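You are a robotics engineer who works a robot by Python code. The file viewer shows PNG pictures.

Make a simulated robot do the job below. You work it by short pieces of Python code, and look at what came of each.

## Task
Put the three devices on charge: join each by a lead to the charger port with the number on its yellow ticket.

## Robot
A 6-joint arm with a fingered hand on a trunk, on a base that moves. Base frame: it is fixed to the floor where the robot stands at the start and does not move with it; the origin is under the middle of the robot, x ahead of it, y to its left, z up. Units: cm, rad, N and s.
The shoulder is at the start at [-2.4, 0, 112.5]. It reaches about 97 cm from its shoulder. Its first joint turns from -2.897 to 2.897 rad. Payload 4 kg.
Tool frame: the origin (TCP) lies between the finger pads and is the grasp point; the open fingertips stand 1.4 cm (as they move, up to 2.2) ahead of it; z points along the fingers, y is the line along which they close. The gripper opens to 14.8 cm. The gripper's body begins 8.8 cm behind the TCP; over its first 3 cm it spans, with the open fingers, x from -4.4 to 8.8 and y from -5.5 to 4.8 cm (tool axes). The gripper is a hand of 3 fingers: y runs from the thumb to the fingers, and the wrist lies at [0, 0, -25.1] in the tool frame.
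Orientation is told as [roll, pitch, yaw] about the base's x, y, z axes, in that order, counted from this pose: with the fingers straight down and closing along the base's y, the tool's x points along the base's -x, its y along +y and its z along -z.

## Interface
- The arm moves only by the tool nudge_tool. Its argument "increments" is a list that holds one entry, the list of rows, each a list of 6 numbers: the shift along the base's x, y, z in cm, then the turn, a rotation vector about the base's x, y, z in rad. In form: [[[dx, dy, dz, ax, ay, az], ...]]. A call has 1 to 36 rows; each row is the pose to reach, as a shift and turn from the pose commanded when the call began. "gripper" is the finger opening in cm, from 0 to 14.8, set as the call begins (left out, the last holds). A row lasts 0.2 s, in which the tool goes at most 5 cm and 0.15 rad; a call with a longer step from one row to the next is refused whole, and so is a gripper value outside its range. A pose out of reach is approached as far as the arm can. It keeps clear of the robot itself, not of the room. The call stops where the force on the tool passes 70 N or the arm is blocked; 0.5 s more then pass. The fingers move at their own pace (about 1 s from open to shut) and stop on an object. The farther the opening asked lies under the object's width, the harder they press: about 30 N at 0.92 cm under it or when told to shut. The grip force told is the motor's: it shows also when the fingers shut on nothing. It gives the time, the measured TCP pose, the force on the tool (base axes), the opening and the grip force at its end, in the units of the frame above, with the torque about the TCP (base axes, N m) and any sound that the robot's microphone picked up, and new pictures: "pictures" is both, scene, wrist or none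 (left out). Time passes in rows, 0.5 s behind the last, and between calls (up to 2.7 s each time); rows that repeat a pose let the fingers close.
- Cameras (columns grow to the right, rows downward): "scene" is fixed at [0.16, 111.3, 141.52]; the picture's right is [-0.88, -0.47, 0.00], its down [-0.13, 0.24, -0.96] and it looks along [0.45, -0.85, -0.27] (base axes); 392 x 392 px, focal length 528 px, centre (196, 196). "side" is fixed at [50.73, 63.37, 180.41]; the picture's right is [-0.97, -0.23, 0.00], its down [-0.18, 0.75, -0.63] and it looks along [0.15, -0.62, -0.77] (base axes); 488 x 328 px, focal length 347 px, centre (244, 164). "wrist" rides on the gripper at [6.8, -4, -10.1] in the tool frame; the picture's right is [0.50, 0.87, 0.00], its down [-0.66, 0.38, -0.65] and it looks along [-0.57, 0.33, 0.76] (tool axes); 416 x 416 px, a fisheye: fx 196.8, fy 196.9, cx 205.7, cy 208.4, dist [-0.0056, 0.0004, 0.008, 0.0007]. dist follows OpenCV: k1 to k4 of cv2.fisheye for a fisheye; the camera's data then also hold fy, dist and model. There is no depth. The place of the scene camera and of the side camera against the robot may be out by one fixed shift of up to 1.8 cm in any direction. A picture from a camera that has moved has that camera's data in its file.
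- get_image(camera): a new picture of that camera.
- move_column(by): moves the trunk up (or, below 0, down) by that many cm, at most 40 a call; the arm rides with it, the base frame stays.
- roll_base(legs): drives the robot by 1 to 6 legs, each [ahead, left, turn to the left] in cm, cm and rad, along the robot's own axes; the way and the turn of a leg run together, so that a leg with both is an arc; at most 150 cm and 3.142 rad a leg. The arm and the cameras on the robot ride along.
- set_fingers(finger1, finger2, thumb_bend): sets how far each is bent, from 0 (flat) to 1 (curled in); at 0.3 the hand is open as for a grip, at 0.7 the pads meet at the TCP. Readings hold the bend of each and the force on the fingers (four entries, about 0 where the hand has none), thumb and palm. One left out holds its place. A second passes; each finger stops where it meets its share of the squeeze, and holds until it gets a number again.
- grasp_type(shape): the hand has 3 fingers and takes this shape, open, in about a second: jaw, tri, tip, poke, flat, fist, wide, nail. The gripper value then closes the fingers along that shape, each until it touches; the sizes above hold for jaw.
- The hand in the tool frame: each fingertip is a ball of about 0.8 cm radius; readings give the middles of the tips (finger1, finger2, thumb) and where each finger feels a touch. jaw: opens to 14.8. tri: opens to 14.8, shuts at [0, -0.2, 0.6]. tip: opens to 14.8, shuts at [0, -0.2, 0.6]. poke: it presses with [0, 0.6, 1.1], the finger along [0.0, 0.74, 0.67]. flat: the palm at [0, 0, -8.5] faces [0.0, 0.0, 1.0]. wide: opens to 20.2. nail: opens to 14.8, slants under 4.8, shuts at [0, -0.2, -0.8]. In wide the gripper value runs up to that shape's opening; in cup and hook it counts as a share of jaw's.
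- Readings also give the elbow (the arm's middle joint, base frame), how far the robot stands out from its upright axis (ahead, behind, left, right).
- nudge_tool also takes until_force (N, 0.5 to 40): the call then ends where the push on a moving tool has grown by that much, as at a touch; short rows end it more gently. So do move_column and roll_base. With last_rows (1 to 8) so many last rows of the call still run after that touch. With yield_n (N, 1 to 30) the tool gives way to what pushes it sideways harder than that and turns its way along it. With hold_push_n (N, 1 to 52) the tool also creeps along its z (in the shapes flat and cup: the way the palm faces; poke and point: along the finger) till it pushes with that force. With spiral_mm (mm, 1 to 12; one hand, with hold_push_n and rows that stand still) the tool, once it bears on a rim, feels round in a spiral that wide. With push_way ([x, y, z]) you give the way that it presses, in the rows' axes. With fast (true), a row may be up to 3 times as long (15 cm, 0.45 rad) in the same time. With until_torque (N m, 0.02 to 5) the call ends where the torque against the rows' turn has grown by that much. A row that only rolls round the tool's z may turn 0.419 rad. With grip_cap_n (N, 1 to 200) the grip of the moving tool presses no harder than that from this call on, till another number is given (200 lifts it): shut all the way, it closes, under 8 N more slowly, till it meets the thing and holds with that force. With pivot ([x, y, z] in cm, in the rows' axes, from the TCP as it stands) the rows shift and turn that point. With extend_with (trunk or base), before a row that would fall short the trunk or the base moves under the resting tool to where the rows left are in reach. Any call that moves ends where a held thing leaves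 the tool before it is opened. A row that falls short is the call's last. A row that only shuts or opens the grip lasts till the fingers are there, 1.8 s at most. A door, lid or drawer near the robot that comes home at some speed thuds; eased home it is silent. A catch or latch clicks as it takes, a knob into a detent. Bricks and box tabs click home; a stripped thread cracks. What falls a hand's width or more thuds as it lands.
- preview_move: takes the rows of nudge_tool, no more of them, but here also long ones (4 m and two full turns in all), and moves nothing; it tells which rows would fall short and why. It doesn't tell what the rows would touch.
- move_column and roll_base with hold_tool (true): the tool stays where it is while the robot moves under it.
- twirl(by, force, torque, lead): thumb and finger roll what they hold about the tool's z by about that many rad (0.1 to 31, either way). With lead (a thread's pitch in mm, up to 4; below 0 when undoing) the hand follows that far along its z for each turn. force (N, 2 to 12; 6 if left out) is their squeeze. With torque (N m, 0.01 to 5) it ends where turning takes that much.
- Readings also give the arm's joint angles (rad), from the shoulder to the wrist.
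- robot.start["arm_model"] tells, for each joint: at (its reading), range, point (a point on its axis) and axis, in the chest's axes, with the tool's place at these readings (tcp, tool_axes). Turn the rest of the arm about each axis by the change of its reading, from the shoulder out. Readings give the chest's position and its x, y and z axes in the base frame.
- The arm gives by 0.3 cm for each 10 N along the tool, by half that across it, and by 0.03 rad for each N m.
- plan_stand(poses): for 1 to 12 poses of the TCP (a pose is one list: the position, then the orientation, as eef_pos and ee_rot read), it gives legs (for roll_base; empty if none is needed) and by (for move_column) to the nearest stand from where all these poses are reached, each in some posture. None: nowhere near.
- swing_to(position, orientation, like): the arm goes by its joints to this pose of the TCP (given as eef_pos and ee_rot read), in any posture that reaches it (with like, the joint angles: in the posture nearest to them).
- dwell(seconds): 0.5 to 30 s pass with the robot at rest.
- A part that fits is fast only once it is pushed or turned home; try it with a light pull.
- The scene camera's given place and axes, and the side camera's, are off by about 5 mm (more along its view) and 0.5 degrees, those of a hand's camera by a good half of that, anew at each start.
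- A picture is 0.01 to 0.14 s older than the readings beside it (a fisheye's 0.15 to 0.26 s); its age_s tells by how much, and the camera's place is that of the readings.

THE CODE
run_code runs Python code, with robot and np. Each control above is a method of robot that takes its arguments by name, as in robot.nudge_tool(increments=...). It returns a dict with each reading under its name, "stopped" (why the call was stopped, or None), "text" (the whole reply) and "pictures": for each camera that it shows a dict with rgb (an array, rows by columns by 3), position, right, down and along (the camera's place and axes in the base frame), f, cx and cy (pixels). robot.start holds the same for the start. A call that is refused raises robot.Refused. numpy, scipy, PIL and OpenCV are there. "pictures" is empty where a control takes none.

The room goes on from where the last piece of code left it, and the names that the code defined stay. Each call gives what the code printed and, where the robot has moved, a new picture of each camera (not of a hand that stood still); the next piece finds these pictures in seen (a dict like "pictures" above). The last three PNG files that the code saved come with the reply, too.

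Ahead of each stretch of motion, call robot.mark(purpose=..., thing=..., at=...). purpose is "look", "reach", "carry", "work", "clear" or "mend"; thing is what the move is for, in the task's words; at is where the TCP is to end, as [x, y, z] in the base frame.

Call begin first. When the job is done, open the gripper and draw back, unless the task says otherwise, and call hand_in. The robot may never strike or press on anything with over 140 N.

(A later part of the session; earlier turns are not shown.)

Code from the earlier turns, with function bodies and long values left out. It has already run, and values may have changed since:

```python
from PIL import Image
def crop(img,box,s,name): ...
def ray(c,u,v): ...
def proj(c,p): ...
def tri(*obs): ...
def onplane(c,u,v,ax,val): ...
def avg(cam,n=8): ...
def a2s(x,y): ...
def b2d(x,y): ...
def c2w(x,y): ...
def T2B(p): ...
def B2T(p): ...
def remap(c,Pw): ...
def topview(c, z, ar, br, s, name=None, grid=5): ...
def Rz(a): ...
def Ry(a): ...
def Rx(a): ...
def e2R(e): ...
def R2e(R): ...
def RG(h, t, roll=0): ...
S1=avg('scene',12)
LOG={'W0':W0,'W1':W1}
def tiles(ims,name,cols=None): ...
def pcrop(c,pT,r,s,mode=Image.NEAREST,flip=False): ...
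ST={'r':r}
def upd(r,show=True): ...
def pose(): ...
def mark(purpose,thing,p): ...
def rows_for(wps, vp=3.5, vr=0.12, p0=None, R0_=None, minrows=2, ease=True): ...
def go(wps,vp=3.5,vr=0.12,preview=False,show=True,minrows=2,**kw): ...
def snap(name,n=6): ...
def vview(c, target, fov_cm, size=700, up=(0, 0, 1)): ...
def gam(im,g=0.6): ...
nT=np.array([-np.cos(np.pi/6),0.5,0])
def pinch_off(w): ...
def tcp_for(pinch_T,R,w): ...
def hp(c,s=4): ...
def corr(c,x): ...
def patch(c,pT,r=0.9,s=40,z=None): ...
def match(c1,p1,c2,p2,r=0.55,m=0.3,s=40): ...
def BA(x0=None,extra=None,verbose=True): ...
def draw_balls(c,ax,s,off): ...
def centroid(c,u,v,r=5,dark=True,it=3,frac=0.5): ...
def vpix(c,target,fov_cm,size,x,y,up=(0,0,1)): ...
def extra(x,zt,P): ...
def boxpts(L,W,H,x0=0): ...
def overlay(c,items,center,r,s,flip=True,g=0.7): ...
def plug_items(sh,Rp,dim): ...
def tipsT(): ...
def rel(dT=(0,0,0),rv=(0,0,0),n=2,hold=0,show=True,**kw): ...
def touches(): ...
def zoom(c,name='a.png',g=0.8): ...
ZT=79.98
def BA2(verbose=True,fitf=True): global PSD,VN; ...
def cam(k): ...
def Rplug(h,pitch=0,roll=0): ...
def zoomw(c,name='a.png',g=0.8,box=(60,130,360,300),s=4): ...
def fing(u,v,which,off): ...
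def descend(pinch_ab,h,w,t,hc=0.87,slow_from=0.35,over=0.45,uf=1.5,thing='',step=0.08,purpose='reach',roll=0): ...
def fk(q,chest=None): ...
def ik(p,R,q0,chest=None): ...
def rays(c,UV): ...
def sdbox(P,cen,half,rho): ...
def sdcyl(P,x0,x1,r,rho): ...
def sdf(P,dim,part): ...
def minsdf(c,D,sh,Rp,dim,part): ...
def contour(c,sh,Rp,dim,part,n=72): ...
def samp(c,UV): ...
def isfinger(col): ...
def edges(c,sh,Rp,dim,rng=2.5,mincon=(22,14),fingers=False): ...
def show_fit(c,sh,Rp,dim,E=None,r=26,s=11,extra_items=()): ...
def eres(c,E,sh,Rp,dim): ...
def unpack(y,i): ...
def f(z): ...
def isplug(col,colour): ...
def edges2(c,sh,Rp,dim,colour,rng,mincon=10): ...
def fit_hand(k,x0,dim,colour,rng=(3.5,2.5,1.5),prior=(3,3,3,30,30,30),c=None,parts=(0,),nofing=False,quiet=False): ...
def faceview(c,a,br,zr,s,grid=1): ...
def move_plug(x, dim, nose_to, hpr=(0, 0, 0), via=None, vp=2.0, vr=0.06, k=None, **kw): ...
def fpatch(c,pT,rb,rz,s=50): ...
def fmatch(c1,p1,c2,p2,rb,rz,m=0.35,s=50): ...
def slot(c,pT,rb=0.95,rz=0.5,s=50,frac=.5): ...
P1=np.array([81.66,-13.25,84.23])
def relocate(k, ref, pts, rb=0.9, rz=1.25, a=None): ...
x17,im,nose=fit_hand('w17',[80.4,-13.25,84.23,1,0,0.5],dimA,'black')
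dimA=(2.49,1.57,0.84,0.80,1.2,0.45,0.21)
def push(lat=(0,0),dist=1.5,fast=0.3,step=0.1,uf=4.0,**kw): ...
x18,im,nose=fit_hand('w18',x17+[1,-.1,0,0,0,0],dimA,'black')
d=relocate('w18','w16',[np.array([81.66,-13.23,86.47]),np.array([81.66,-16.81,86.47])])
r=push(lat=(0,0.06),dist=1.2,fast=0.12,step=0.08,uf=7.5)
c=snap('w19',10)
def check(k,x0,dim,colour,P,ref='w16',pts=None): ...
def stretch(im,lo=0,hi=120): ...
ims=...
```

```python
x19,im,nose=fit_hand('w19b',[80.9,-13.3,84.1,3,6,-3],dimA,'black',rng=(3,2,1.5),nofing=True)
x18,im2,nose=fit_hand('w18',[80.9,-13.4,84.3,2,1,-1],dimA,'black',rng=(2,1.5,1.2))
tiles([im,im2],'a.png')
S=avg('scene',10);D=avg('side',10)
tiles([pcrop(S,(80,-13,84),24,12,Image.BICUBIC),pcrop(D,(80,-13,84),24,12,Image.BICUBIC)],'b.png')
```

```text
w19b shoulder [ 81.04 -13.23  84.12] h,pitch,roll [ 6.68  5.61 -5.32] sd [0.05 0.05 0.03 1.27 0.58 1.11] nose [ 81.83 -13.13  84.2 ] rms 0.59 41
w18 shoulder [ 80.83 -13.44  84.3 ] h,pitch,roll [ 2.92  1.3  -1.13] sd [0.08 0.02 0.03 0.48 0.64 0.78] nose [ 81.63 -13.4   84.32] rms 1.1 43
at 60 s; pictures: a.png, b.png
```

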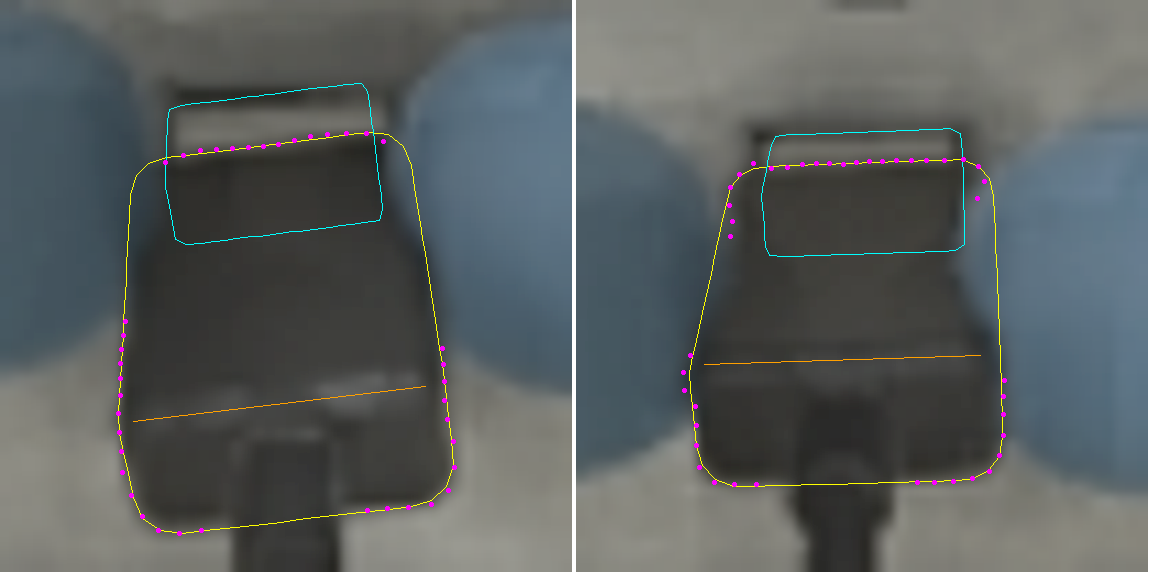

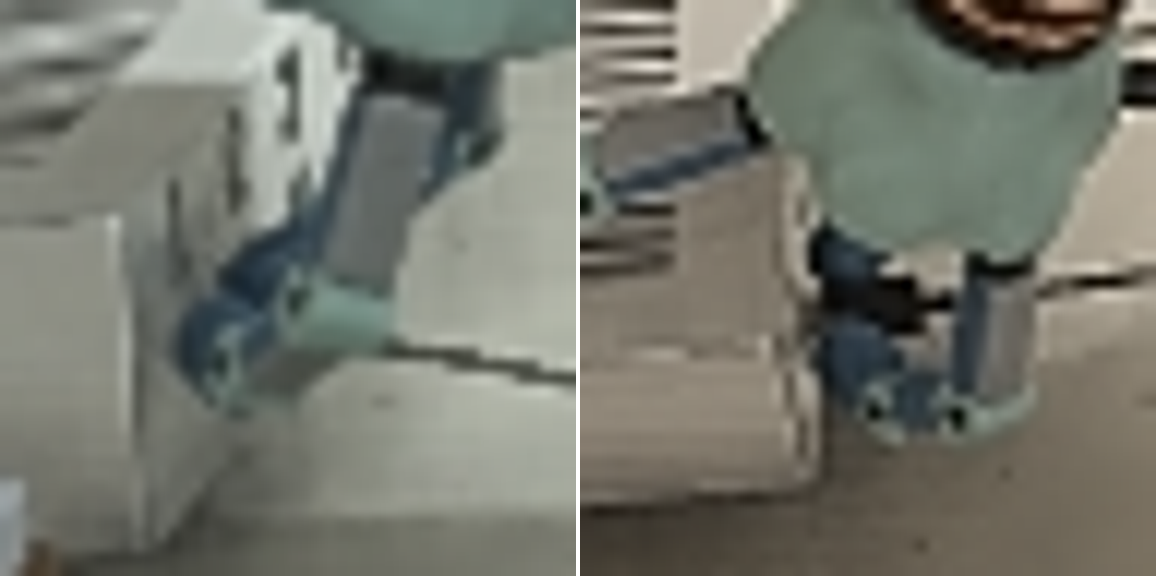

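```python
p,R=pose();pt=B2T(p);R2=RG(2,27)
tips=np.array(ST['r']['fingertips']);mid=(tips[0]+tips[2])/2
pe=T2B([73.6,-7.9,ZT+1.25])-R2@mid
mark('mend','black lead, USB-A plug',pe)
wp=[(T2B(pt+[-2,0,0]),R),(T2B([75.5,-9.3,84.3]),R2),(pe+[0,0,1.2],R2),(pe,R2)]
r=go(wp,vp=1.3,vr=0.05,until_force=4);print(tipsT(),touches())
c=snap('w20');zoom(c)
```

```text
t 64.9 stop None TCP_T [74.71 -7.78 80.96] rot [0.253, -0.405, -0.212] F_T [ 0.92 -0.1   0.9 ] tq [-0.07, 0.03, 0.0]
   bend [0.72, 0.15, 0.55] ff [4.9, 0.0, 0.1, 0.0, 5.5, 0.0] tips [[1.21, 0.68, -0.87], [-8.7, 4.96, -0.58], [0.07, -1.81, -0.87]] gf 5.4 q [-0.143, 0.316, 0.0, 1.82, -0.227, 0.325, -0.752]
    {'touch': [[0.99, 0.03, -0.22], None, [0.27, -1.32, -0.61]], "joints allow a turn about the tool's z of": [3.665, -2.269]}
[[73.65 -6.62 81.41]
 [83.36 -7.57 86.05]
 [73.51 -9.35 81.29]] [[73.85, -7.29, 80.77], None, [73.67, -8.82, 81.09]]
at 65 s; pictures: scene, wrist, side, a.png
```

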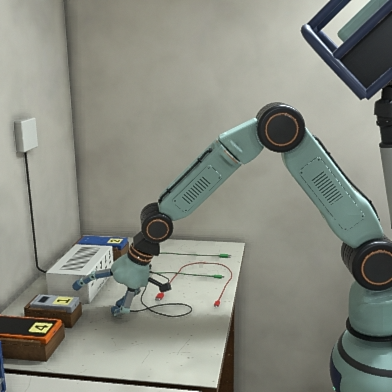

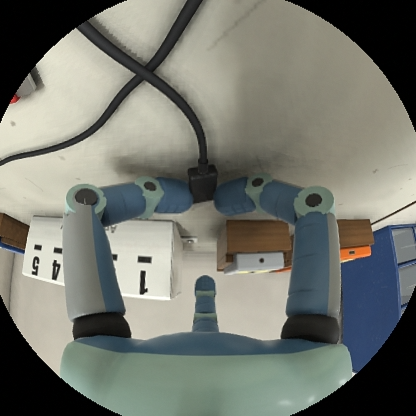

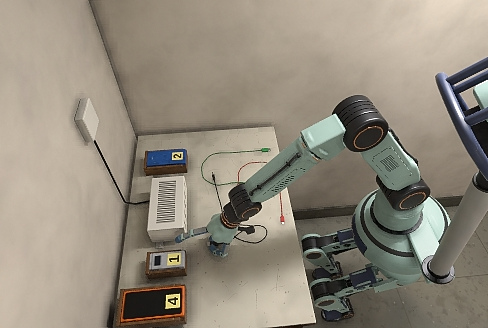

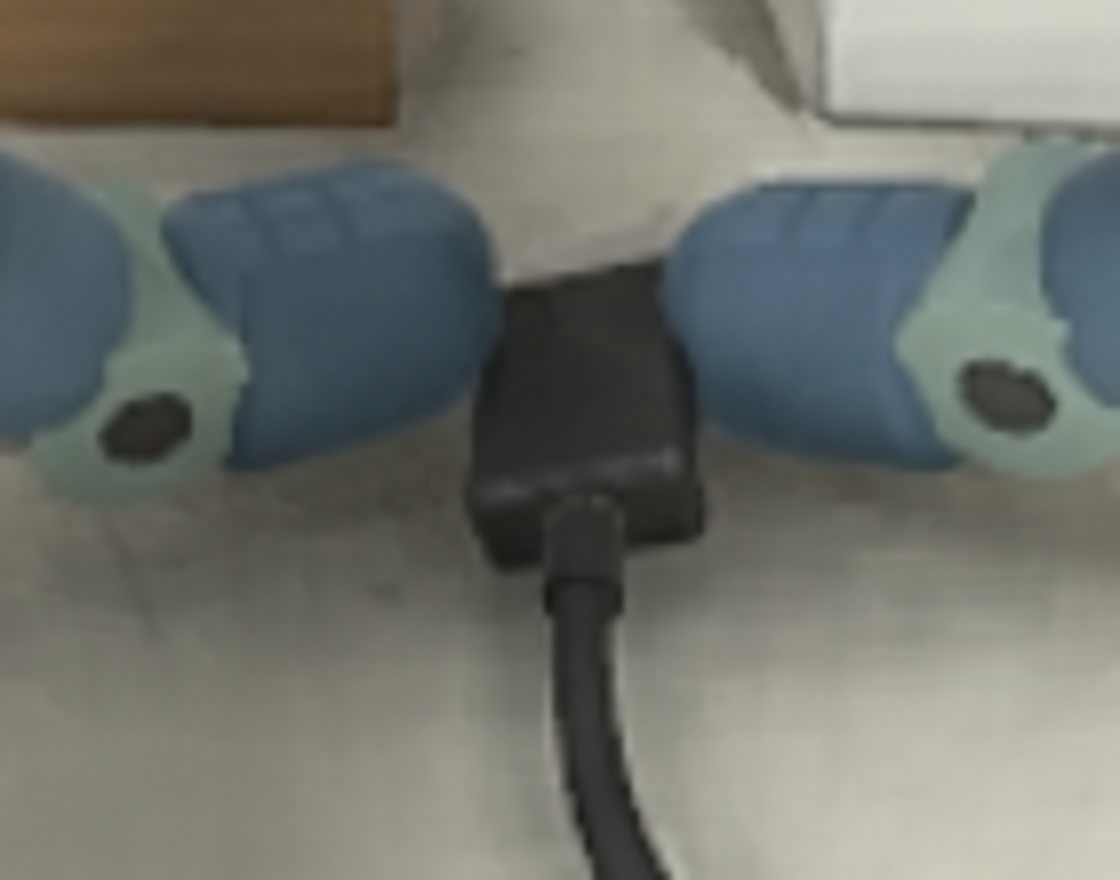

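```python
r=rel((0,0,-0.25),n=2)
r=rel((0,0,0),n=8,gripper=3.0,grip_cap_n=20);print(r['shape'],tipsT(),touches())
r=upd(robot.dwell(seconds=1.0));print(r['shape'],tipsT(),touches())
c=snap('w21');zoom(c)
```

```text
t 65.5 stop None TCP_T [74.77 -7.76 80.78] rot [0.253, -0.405, -0.212] F_T [-0.04 -0.41  0.7 ] tq [0.01, 0.05, 0.01]
   bend [0.72, 0.15, 0.55] ff [5.3, 0.1, 0.0, 0.1, 5.9, 0.0] tips [[1.21, 0.68, -0.87], [-8.7, 4.96, -0.58], [0.07, -1.81, -0.87]] gf 5.5 q [-0.143, 0.319, 0.0, 1.822, -0.23, 0.319, -0.75]
    {'touch': [[0.99, 0.12, -0.32], None, [0.31, -1.32, -0.61]], "joints allow a turn about the tool's z of": [3.665, -2.269]}
t 67.6 stop None TCP_T [74.73 -7.72 80.64] rot [0.253, -0.405, -0.212] F_T [-0.   -0.32  0.2 ] tq [0.0, 0.0, 0.01]
   bend [0.76, 0.72, 0.54] ff [3.5, 0.1, 0.0, 0.1, 3.6, 0.0] tips [[0.49, 0.58, -1.23], [-1.37, 0.78, -1.4], [-0.02, -2.23, -0.97]] gf 4.5 q [-0.145, 0.319, 0.0, 1.826, -0.237, 0.316, -0.744]
    {'mean force': [0.81, 1.49, 5.77], 'touch': [[0.22, -0.21, -0.46], None, [0.15, -1.65, -0.8]], "joints allow a turn about the tool's z of": [3.665, -2.269]}
nail [[74.03 -6.99 81.67]
 [75.5  -7.7  82.61]
 [73.38 -9.7  81.  ]] [[74.26, -7.8, 80.91], None, [73.56, -9.11, 80.91]]
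t 68.6 stop None TCP_T [74.69 -7.68 80.78] rot [0.253, -0.405, -0.212] F_T [-0.22 -0.03  0.9 ] tq [-0.04, 0.03, -0.02]
   bend [0.75, 0.67, 0.54] ff [2.3, 0.0, 0.0, 0.1, 3.4, 0.1] tips [[0.46, 0.36, -0.82], [-2.06, 1.22, -0.96], [0.03, -2.41, -0.81]] gf 1.4 q [-0.145, 0.318, 0.0, 1.826, -0.237, 0.318, -0.744]
    {'mean force': [-0.01, 0.17, 0.72], 'touch': [[0.48, -0.21, -0.2], None, [0.31, -2.17, -0.28]]}
nail [[74.11 -7.16 81.41]
 [76.38 -7.6  82.73]
 [73.3  -9.8  80.93]] [[74.14, -7.64, 80.72], None, [73.42, -9.45, 80.41]]
at 69 s; pictures: scene, wrist, side, a.png
```

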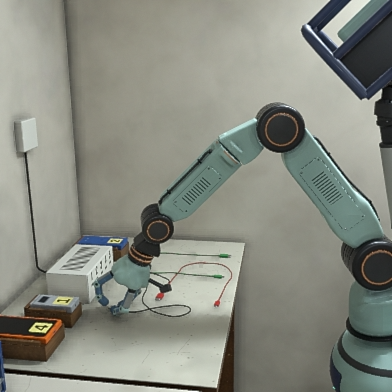

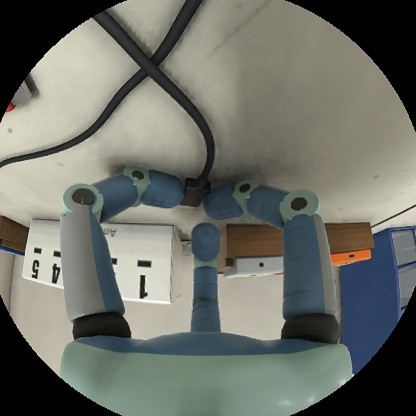

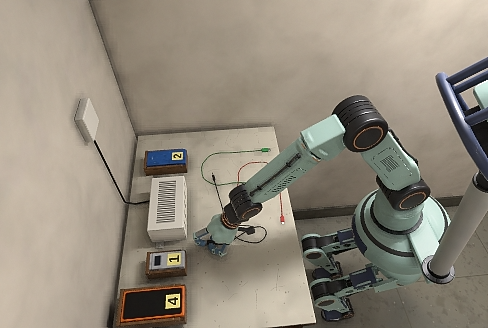

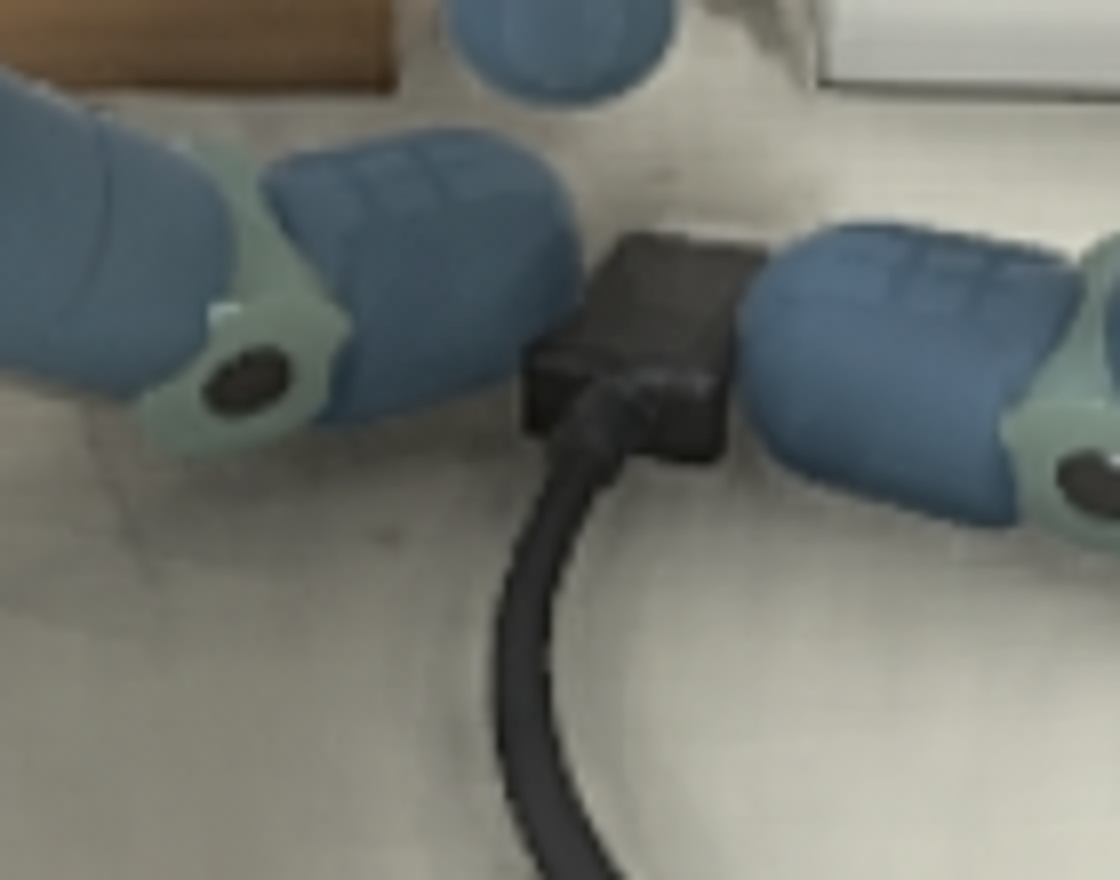

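```python
r=upd(robot.dwell(seconds=1.5));print(r['shape'],r['gripper_width'],tipsT(),touches())
c=snap('w21');zoom(c)
```

```text
t 70.1 stop None TCP_T [74.69 -7.68 80.77] rot [0.251, -0.405, -0.212] F_T [-0.1 -0.6  1.4] tq [-0.06, 0.01, -0.05]
   bend [0.75, 0.66, 0.54] ff [2.0, 0.0, 0.0, 0.1, 3.6, 0.1] tips [[0.46, 0.36, -0.82], [-2.07, 1.18, -0.83], [0.03, -2.41, -0.81]] gf 0.5 q [-0.145, 0.318, 0.0, 1.826, -0.237, 0.318, -0.744]
    {'mean force': [-0.19, -0.39, 1.49], 'touch': [[0.32, -0.24, -0.17], None, [0.42, -2.2, -0.27]]}
nail 2.16 [[74.11 -7.16 81.4 ]
 [76.44 -7.64 82.59]
 [73.29 -9.8  80.93]] [[74.26, -7.74, 80.74], None, [73.32, -9.42, 80.34]]
at 70 s; pictures: scene, wrist, side, a.png
```

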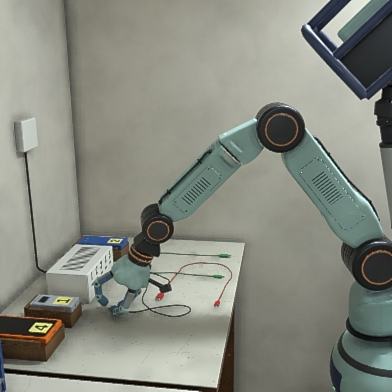

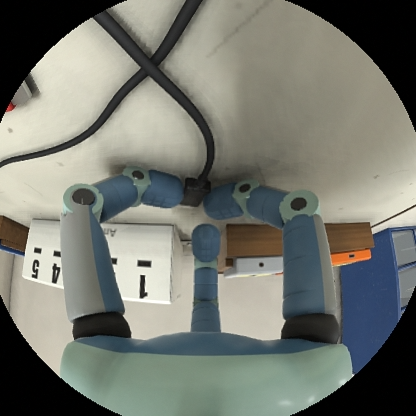

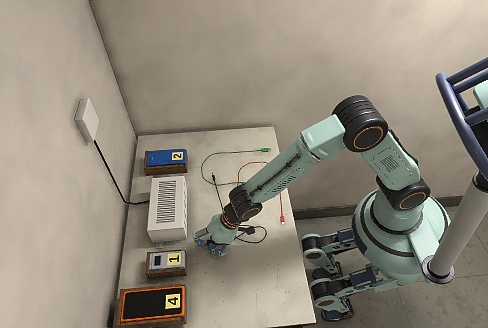

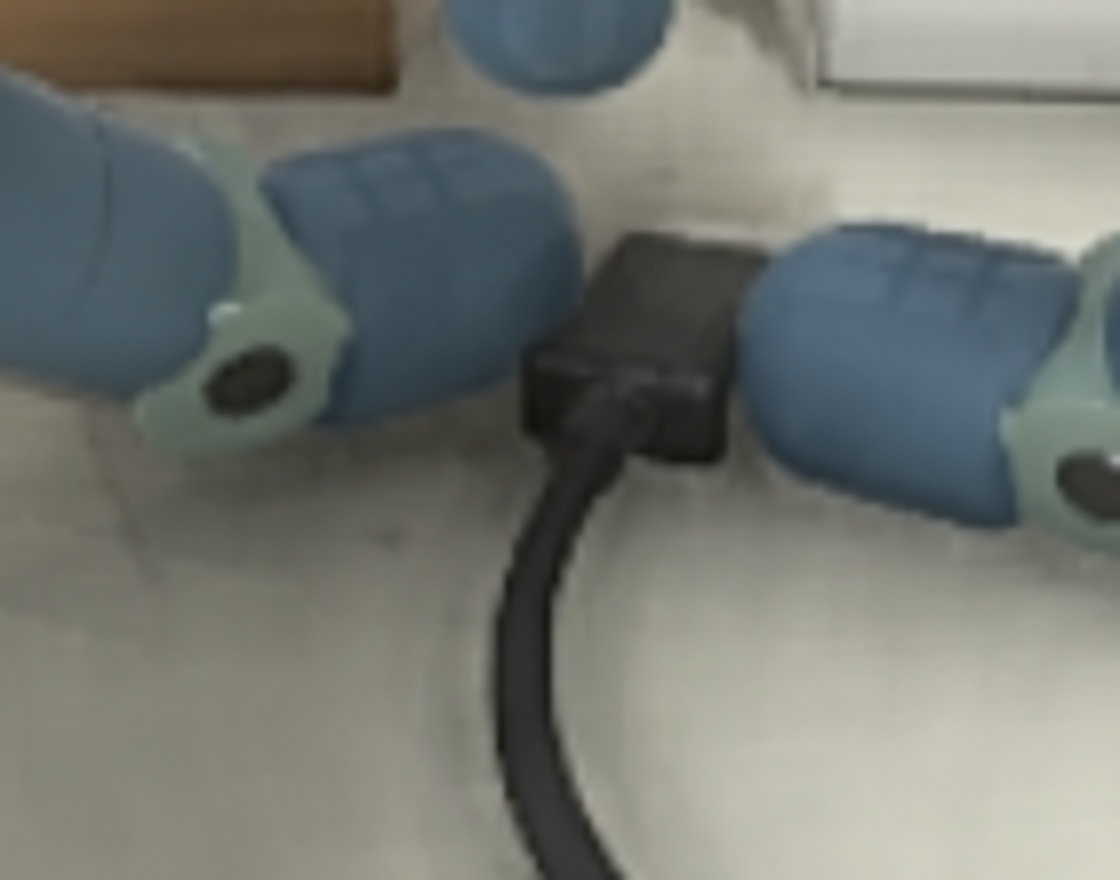

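```python
rows=[[0,0,z,0,0,0] for z in (0.05,0.1,0.2,0.3,0.4,0.4,0.4)]
r=upd(robot.nudge_tool(increments=[rows],gripper=4.4));print(r['shape'],r['gripper_width'],tipsT(),touches())
r=upd(robot.dwell(seconds=0.5));print(r['shape'],r['gripper_width'],tipsT(),touches())
c=snap('w21');zoom(c)
```

```text
t 72.6 stop None TCP_T [74.7  -7.69 81.07] rot [0.251, -0.405, -0.212] F_T [0.64 0.31 1.8 ] tq [-0.07, 0.01, 0.0]
   bend [0.62, 0.62, 0.48] ff [0.0, 0.0, 0.1, 0.1, 0.8, 0.0] tips [[2.63, 1.49, -0.82], [-2.66, 1.5, -0.8], [0.04, -3.48, -0.61]] gf 0.0 q [-0.145, 0.312, 0.0, 1.819, -0.232, 0.33, -0.749]
    {'mean force': [-0.28, 0.56, 2.11], 'touch': [None, None, [0.48, -3.91, 0.11]], "joints allow a turn about the tool's z of": [3.665, -2.269]}
nail 4.71 [[ 72.88  -5.14  81.1 ]
 [ 77.05  -7.65  83.17]
 [ 72.94 -10.74  80.8 ]] [None, None, [72.74, -10.9, 79.89]]
t 73.2 stop None TCP_T [74.7  -7.69 81.05] rot [0.251, -0.405, -0.212] F_T [-1.2  -0.11  1.2 ] tq [-0.03, 0.0, -0.01]
   bend [0.62, 0.62, 0.49] ff [0.0, 0.1, 0.0, 0.0, 0.5, 0.0] tips [[2.63, 1.49, -0.82], [-2.66, 1.5, -0.8], [-0.06, -3.38, -0.66]] gf 0.1 q [-0.145, 0.312, 0.0, 1.82, -0.23, 0.328, -0.75]
    {'mean force': [0.06, -0.33, 1.18], 'touch': [None, None, [0.46, -3.85, 0.1]]}
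nail 4.66 [[ 72.88  -5.14  81.08]
 [ 77.05  -7.65  83.15]
 [ 73.03 -10.7   80.89]] [None, None, [72.77, -10.86, 79.9]]
at 73 s; pictures: scene, wrist, side, a.png
```

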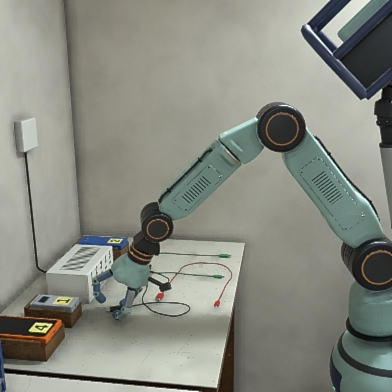

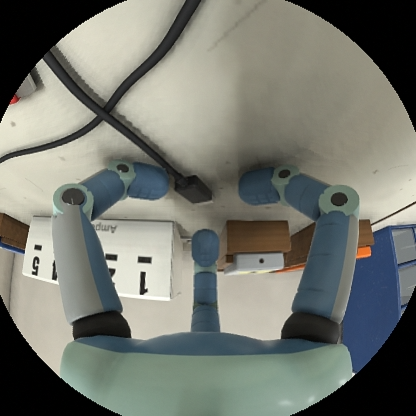

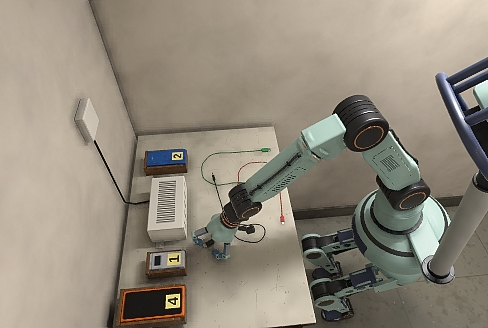

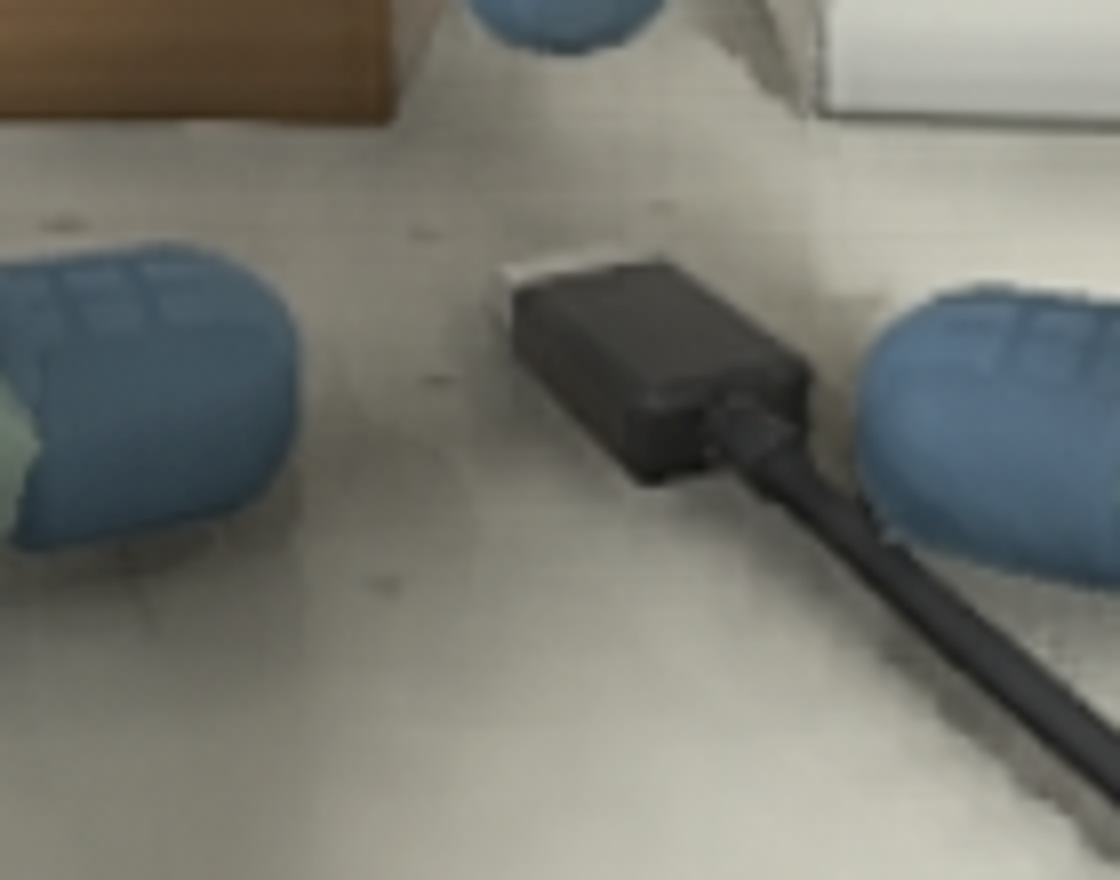

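```python
def fit_table(k,x0,dim,colour,rng=(4,2.5,1.5),parts=(0,1)):
    x,im,nose=fit_hand(k,[x0[0],x0[1],ZT+dim[2]/2,x0[2],0,0],dim,colour,rng=rng,prior=(3,3,0.02,30,1.0,0.5),parts=parts,nofing=True)
    return x,im
x21,im=fit_table('w21',[74.9,-8.1,30],dimA,'black',parts=(0,))
tiles([im,topview(cam('w21'),ZT+.4,(66,78),(-16,-4),48,grid=1)],'a.png')
```

```text
w21 shoulder [75.52 -7.85 80.31] h,pitch,roll [27.1  -0.37  0.86] sd [0.06 0.01 0.03 0.55 0.44 0.8 ] nose [76.23 -7.48 80.3 ] rms 0.8 64
at 73 s; pictures: a.png
```

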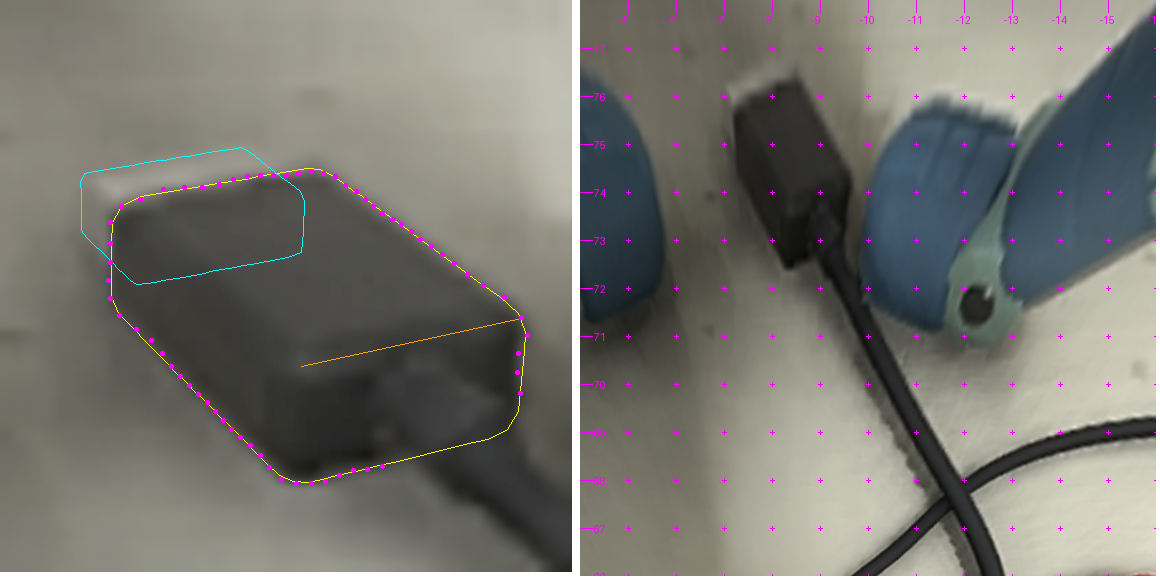

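```python
def hover_pose(pinch_ab,h,w,t,dz,zt=-0.8,hc=0.9,r=2.24):
    R=RG(h,t);off=-nT*((w/2+0.8)/0.866/2)+np.array([0,0,zt]);mid=-nT*r/2+np.array([0,0,zt])
    p=T2B([*pinch_ab,0])-R@off;p[2]=ZT+hc+dz-(R@mid)[2];return p,R
pe,Rh=hover_pose((73.89,-8.66),27,1.57,27,1.3)
mark('mend','black lead, USB-A plug',pe)
p,R=pose()
rows=rows_for([(p+[0,0,1.0],R),(pe,Rh)],vp=0.6,vr=0.07,ease=False)
r=upd(robot.nudge_tool(increments=[rows[:2]]),False)
rows=rows_for([(pe,Rh)],vp=0.6,vr=0.07,ease=False)
r=upd(robot.nudge_tool(increments=[rows+[rows[-1]]*2],gripper=3.0));print(r['gripper_width'],tipsT())
c=snap('w22');zoom(c,'b.png')
x22,im=fit_table('w22',[75.5,-7.85,27],dimA,'black',parts=(0,));im.save('a.png')
```

```text
t 75.7 stop None TCP_T [74.98 -8.23 81.98] rot [0.25, -0.408, 0.229] F_T [-0.44 -0.06  0.1 ] tq [0.02, 0.01, -0.01]
   bend [0.67, 0.67, 0.55] ff [0.0, 0.0, 0.0, 0.0, 0.0, 0.0] tips [[2.11, 1.15, -0.82], [-1.96, 1.08, -0.78], [0.04, -2.29, -0.86]] gf 0.0 q [-0.03, 0.318, 0.0, 1.777, 0.471, 0.436, -1.888]
    {'mean force': [-0.37, 0.02, 0.25], "joints allow a turn about the tool's z of": [4.887, -1.047]}
2.87 [[ 72.72  -7.08  82.13]
 [ 76.45  -7.53  83.7 ]
 [ 74.59 -10.64  82.21]]
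w22 shoulder [75.54 -7.91 80.32] h,pitch,roll [25.28 -0.13 -0.02] sd [0.06 0.03 0.03 0.39 0.5  0.43] nose [76.26 -7.57 80.32] rms 0.87 63
at 76 s; pictures: scene, wrist, side, b.png, a.png
```

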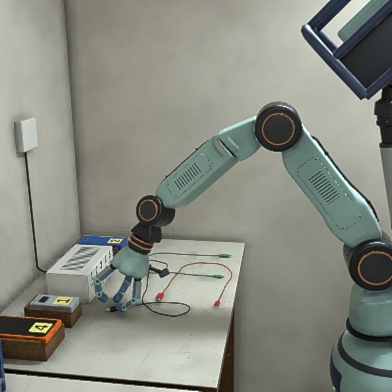

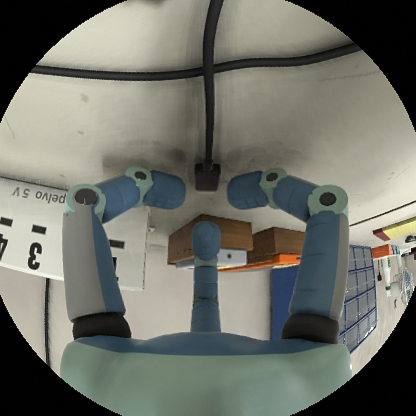

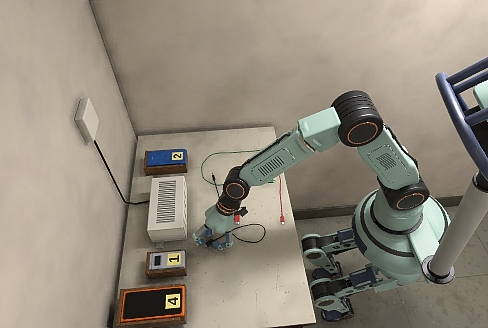

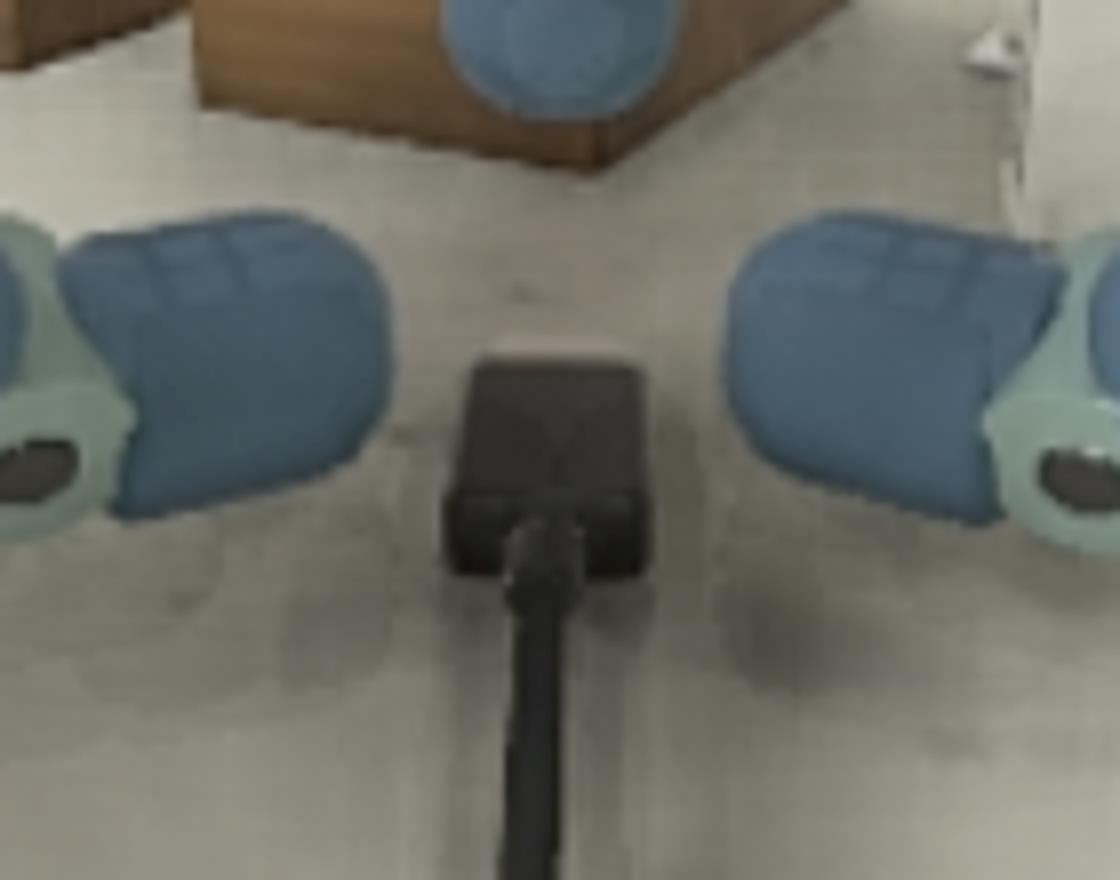

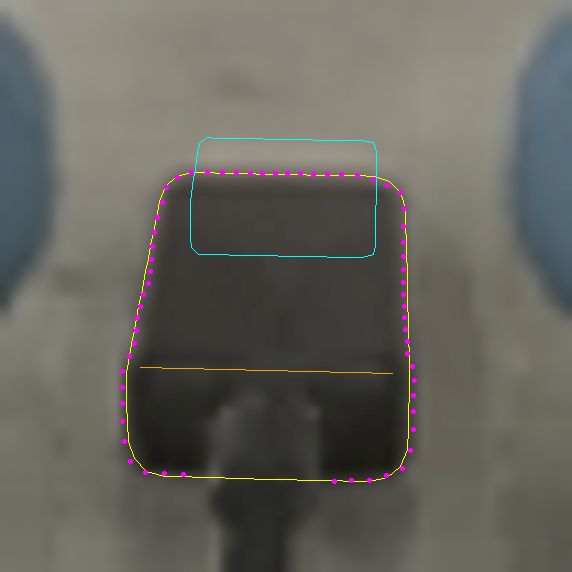

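```python
def setdown(pinch_ab,h,w,t,thing,purpose='reach',dz=0.15):
    r_=np.linalg.norm(np.array(ST['r']['fingertips'])[[0,2],:2],axis=1).mean()
    pe,Rh=hover_pose(pinch_ab,h,w,t,dz,r=r_);mark(purpose,thing,pe-[0,0,dz])
    p,R=pose()
    r=go([((pe+[0,0,max(0.7,(p[2]-pe[2])*.5)]),Rh),(pe,Rh)],vp=0.6,vr=0.06,show=False)
    r=rel((0,0,0),n=4,hold_push_n=3,push_way=[0,0,-1]);print(tipsT(),touches());return r
r=setdown((73.92,-8.67),25.5,1.57,27,'black lead, USB-A plug','mend')
r=rel((0,0,0),n=8,gripper=1.0,grip_cap_n=20,hold_push_n=3,push_way=[0,0,-1]);print(r['gripper_width'],tipsT(),touches())
c=snap('w23');zoom(c)
```

```text
t 78.1 stop None TCP_T [74.92 -8.4  80.78] rot [0.248, -0.4, 0.21] F_T [ 0.6 -0.1  5.2] tq [-0.05, 0.05, 0.0]
   bend [0.67, 0.67, 0.55] ff [2.1, 0.0, 0.0, 0.0, 2.7, 0.0] tips [[1.87, 1.08, -0.8], [-1.96, 1.08, -0.78], [0.01, -2.19, -0.93]] gf 0.1 q [-0.033, 0.34, 0.0, 1.782, 0.463, 0.41, -1.861]
    {'mean force': [-0.01, 0.11, 2.04], 'touch': [[2.53, 1.05, -0.1], None, [0.46, -2.64, -0.22]], "joints allow a turn about the tool's z of": [4.887, -1.047]}
[[ 72.91  -7.3   81.01]
 [ 76.42  -7.73  82.48]
 [ 74.48 -10.72  81.11]] [[72.59, -7.12, 80.12], None, [74.35, -10.97, 80.2]]
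t 80.2 stop None TCP_T [74.84 -8.28 80.52] rot [0.246, -0.4, 0.21] F_T [0.07 0.51 3.6 ] tq [-0.03, 0.02, 0.01]
   bend [0.73, 0.78, 0.58] ff [7.8, 1.5, 0.0, 0.0, 10.6, 0.0] tips [[0.58, 1.27, -0.88], [-0.41, 0.23, -1.55], [0.03, -1.61, -1.07]] gf 7.9 q [-0.035, 0.342, 0.0, 1.785, 0.466, 0.403, -1.864]
    {'mean force': [0.26, -0.24, 2.07], 'touch': [[0.5, 0.55, -0.63], [0.42, 0.23, -0.99], [0.29, -1.3, -0.47]], "joints allow a turn about the tool's z of": [4.887, -1.047]}
1.25 [[ 73.98  -7.15  81.37]
 [ 74.59  -8.4   82.12]
 [ 74.34 -10.05  81.1 ]] [[74.14, -7.81, 81.01], [74.06, -8.2, 81.29], [74.35, -9.61, 80.54]]
at 80 s; pictures: scene, wrist, side, a.png
```

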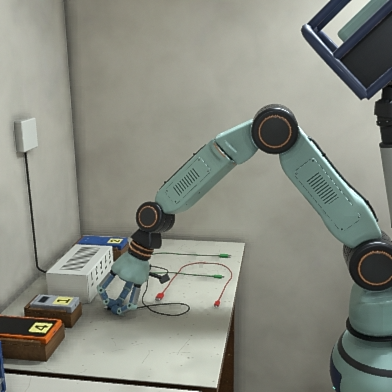

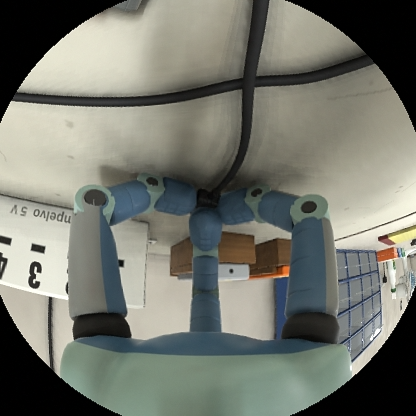

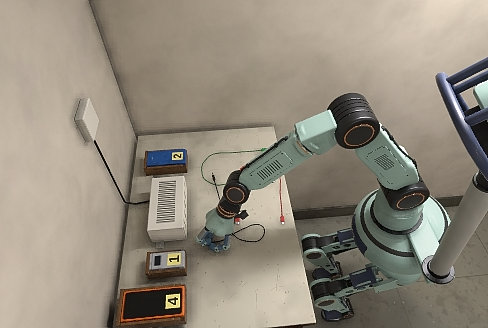

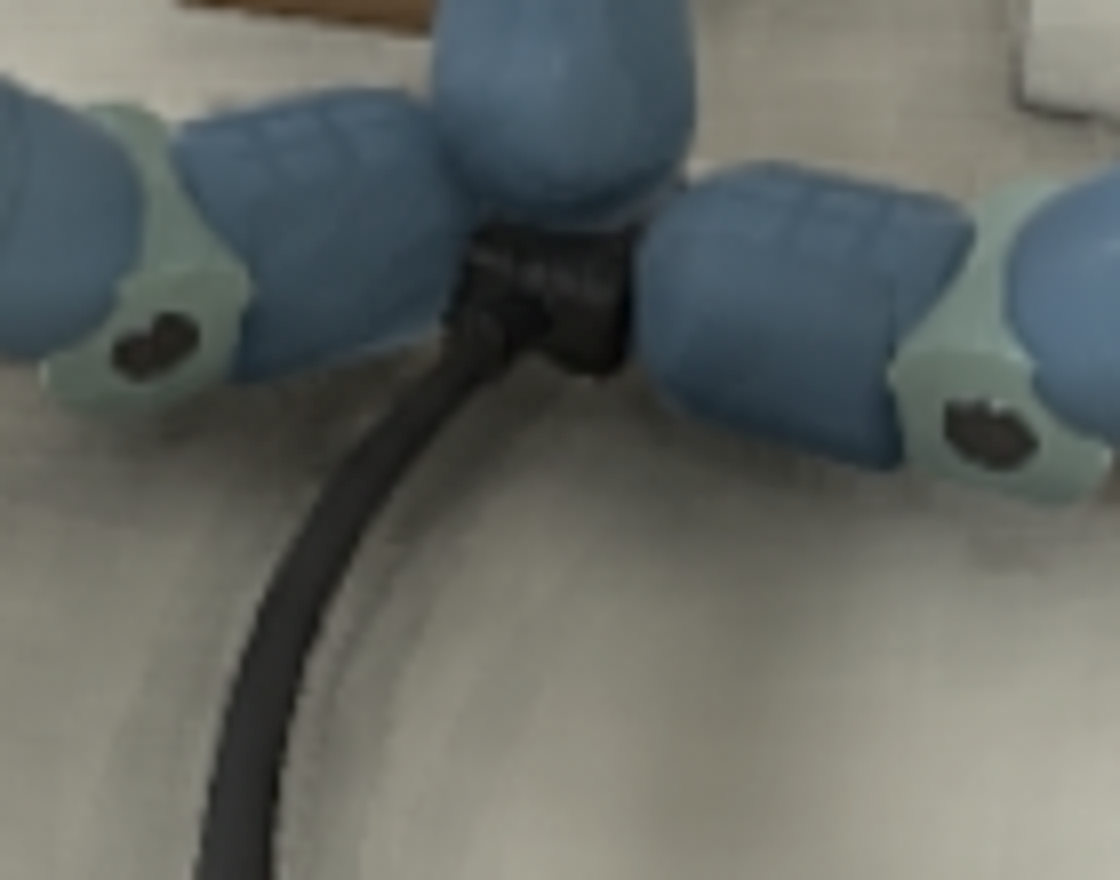

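```python
r=upd(robot.dwell(seconds=0.5));print(r['gripper_width'],tipsT(),touches())
c=snap('w23b');zoomw(c)
for k in ('w10','w12','w14','w16','w23b'):
    c=LOG[k];g=c['rgb'].astype(float).mean(2)
    print(k,c['tips'].tolist())
ims=[gam(Image.fromarray(np.ascontiguousarray(LOG[k]['rgb'][::-1,::-1])).crop((50,60,370,270)).resize((640,420),Image.BICUBIC),.8) for k in ('w11','w14','w16','w23b')]
tiles(ims,'b.png',2)
```

```text
t 80.7 stop None TCP_T [74.84 -8.28 80.53] rot [0.246, -0.4, 0.21] F_T [-0.21  0.6   2.2 ] tq [-0.05, 0.01, -0.03]
   bend [0.73, 0.78, 0.58] ff [7.2, 1.1, 0.0, 0.1, 9.8, 0.1] tips [[0.58, 1.27, -0.88], [-0.42, 0.18, -1.57], [-0.07, -1.63, -0.88]] gf 7.7 q [-0.035, 0.342, 0.0, 1.785, 0.466, 0.403, -1.862]
    {'mean force': [0.01, 0.46, 3.43], 'touch': [[0.5, 0.6, -0.46], [0.45, 0.28, -0.96], [0.36, -1.23, -0.49]]}
1.25 [[ 73.98  -7.15  81.38]
 [ 74.59  -8.46  82.14]
 [ 74.5  -10.05  80.98]] [[74.21, -7.73, 80.88], [74.04, -8.14, 81.28], [74.28, -9.53, 80.55]]
w10 [[1.87, 1.14, -0.76], [-2.01, 1.06, -0.83], [0.02, -2.24, -0.82]]
w12 [[1.2, 1.05, -0.85], [-0.69, 0.43, -1.26], [-0.06, -1.62, -0.9]]
w14 [[1.25, 0.84, -0.96], [-3.4, 1.94, 0.05], [0.0, -1.72, -0.89]]
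w16 [[1.25, 0.84, -0.96], [-8.7, 4.96, -0.58], [0.05, -1.77, -0.97]]
w23b [[0.58, 1.27, -0.88], [-0.42, 0.18, -1.57], [-0.07, -1.63, -0.88]]
at 81 s; pictures: scene, wrist, side, a.png, b.png
```

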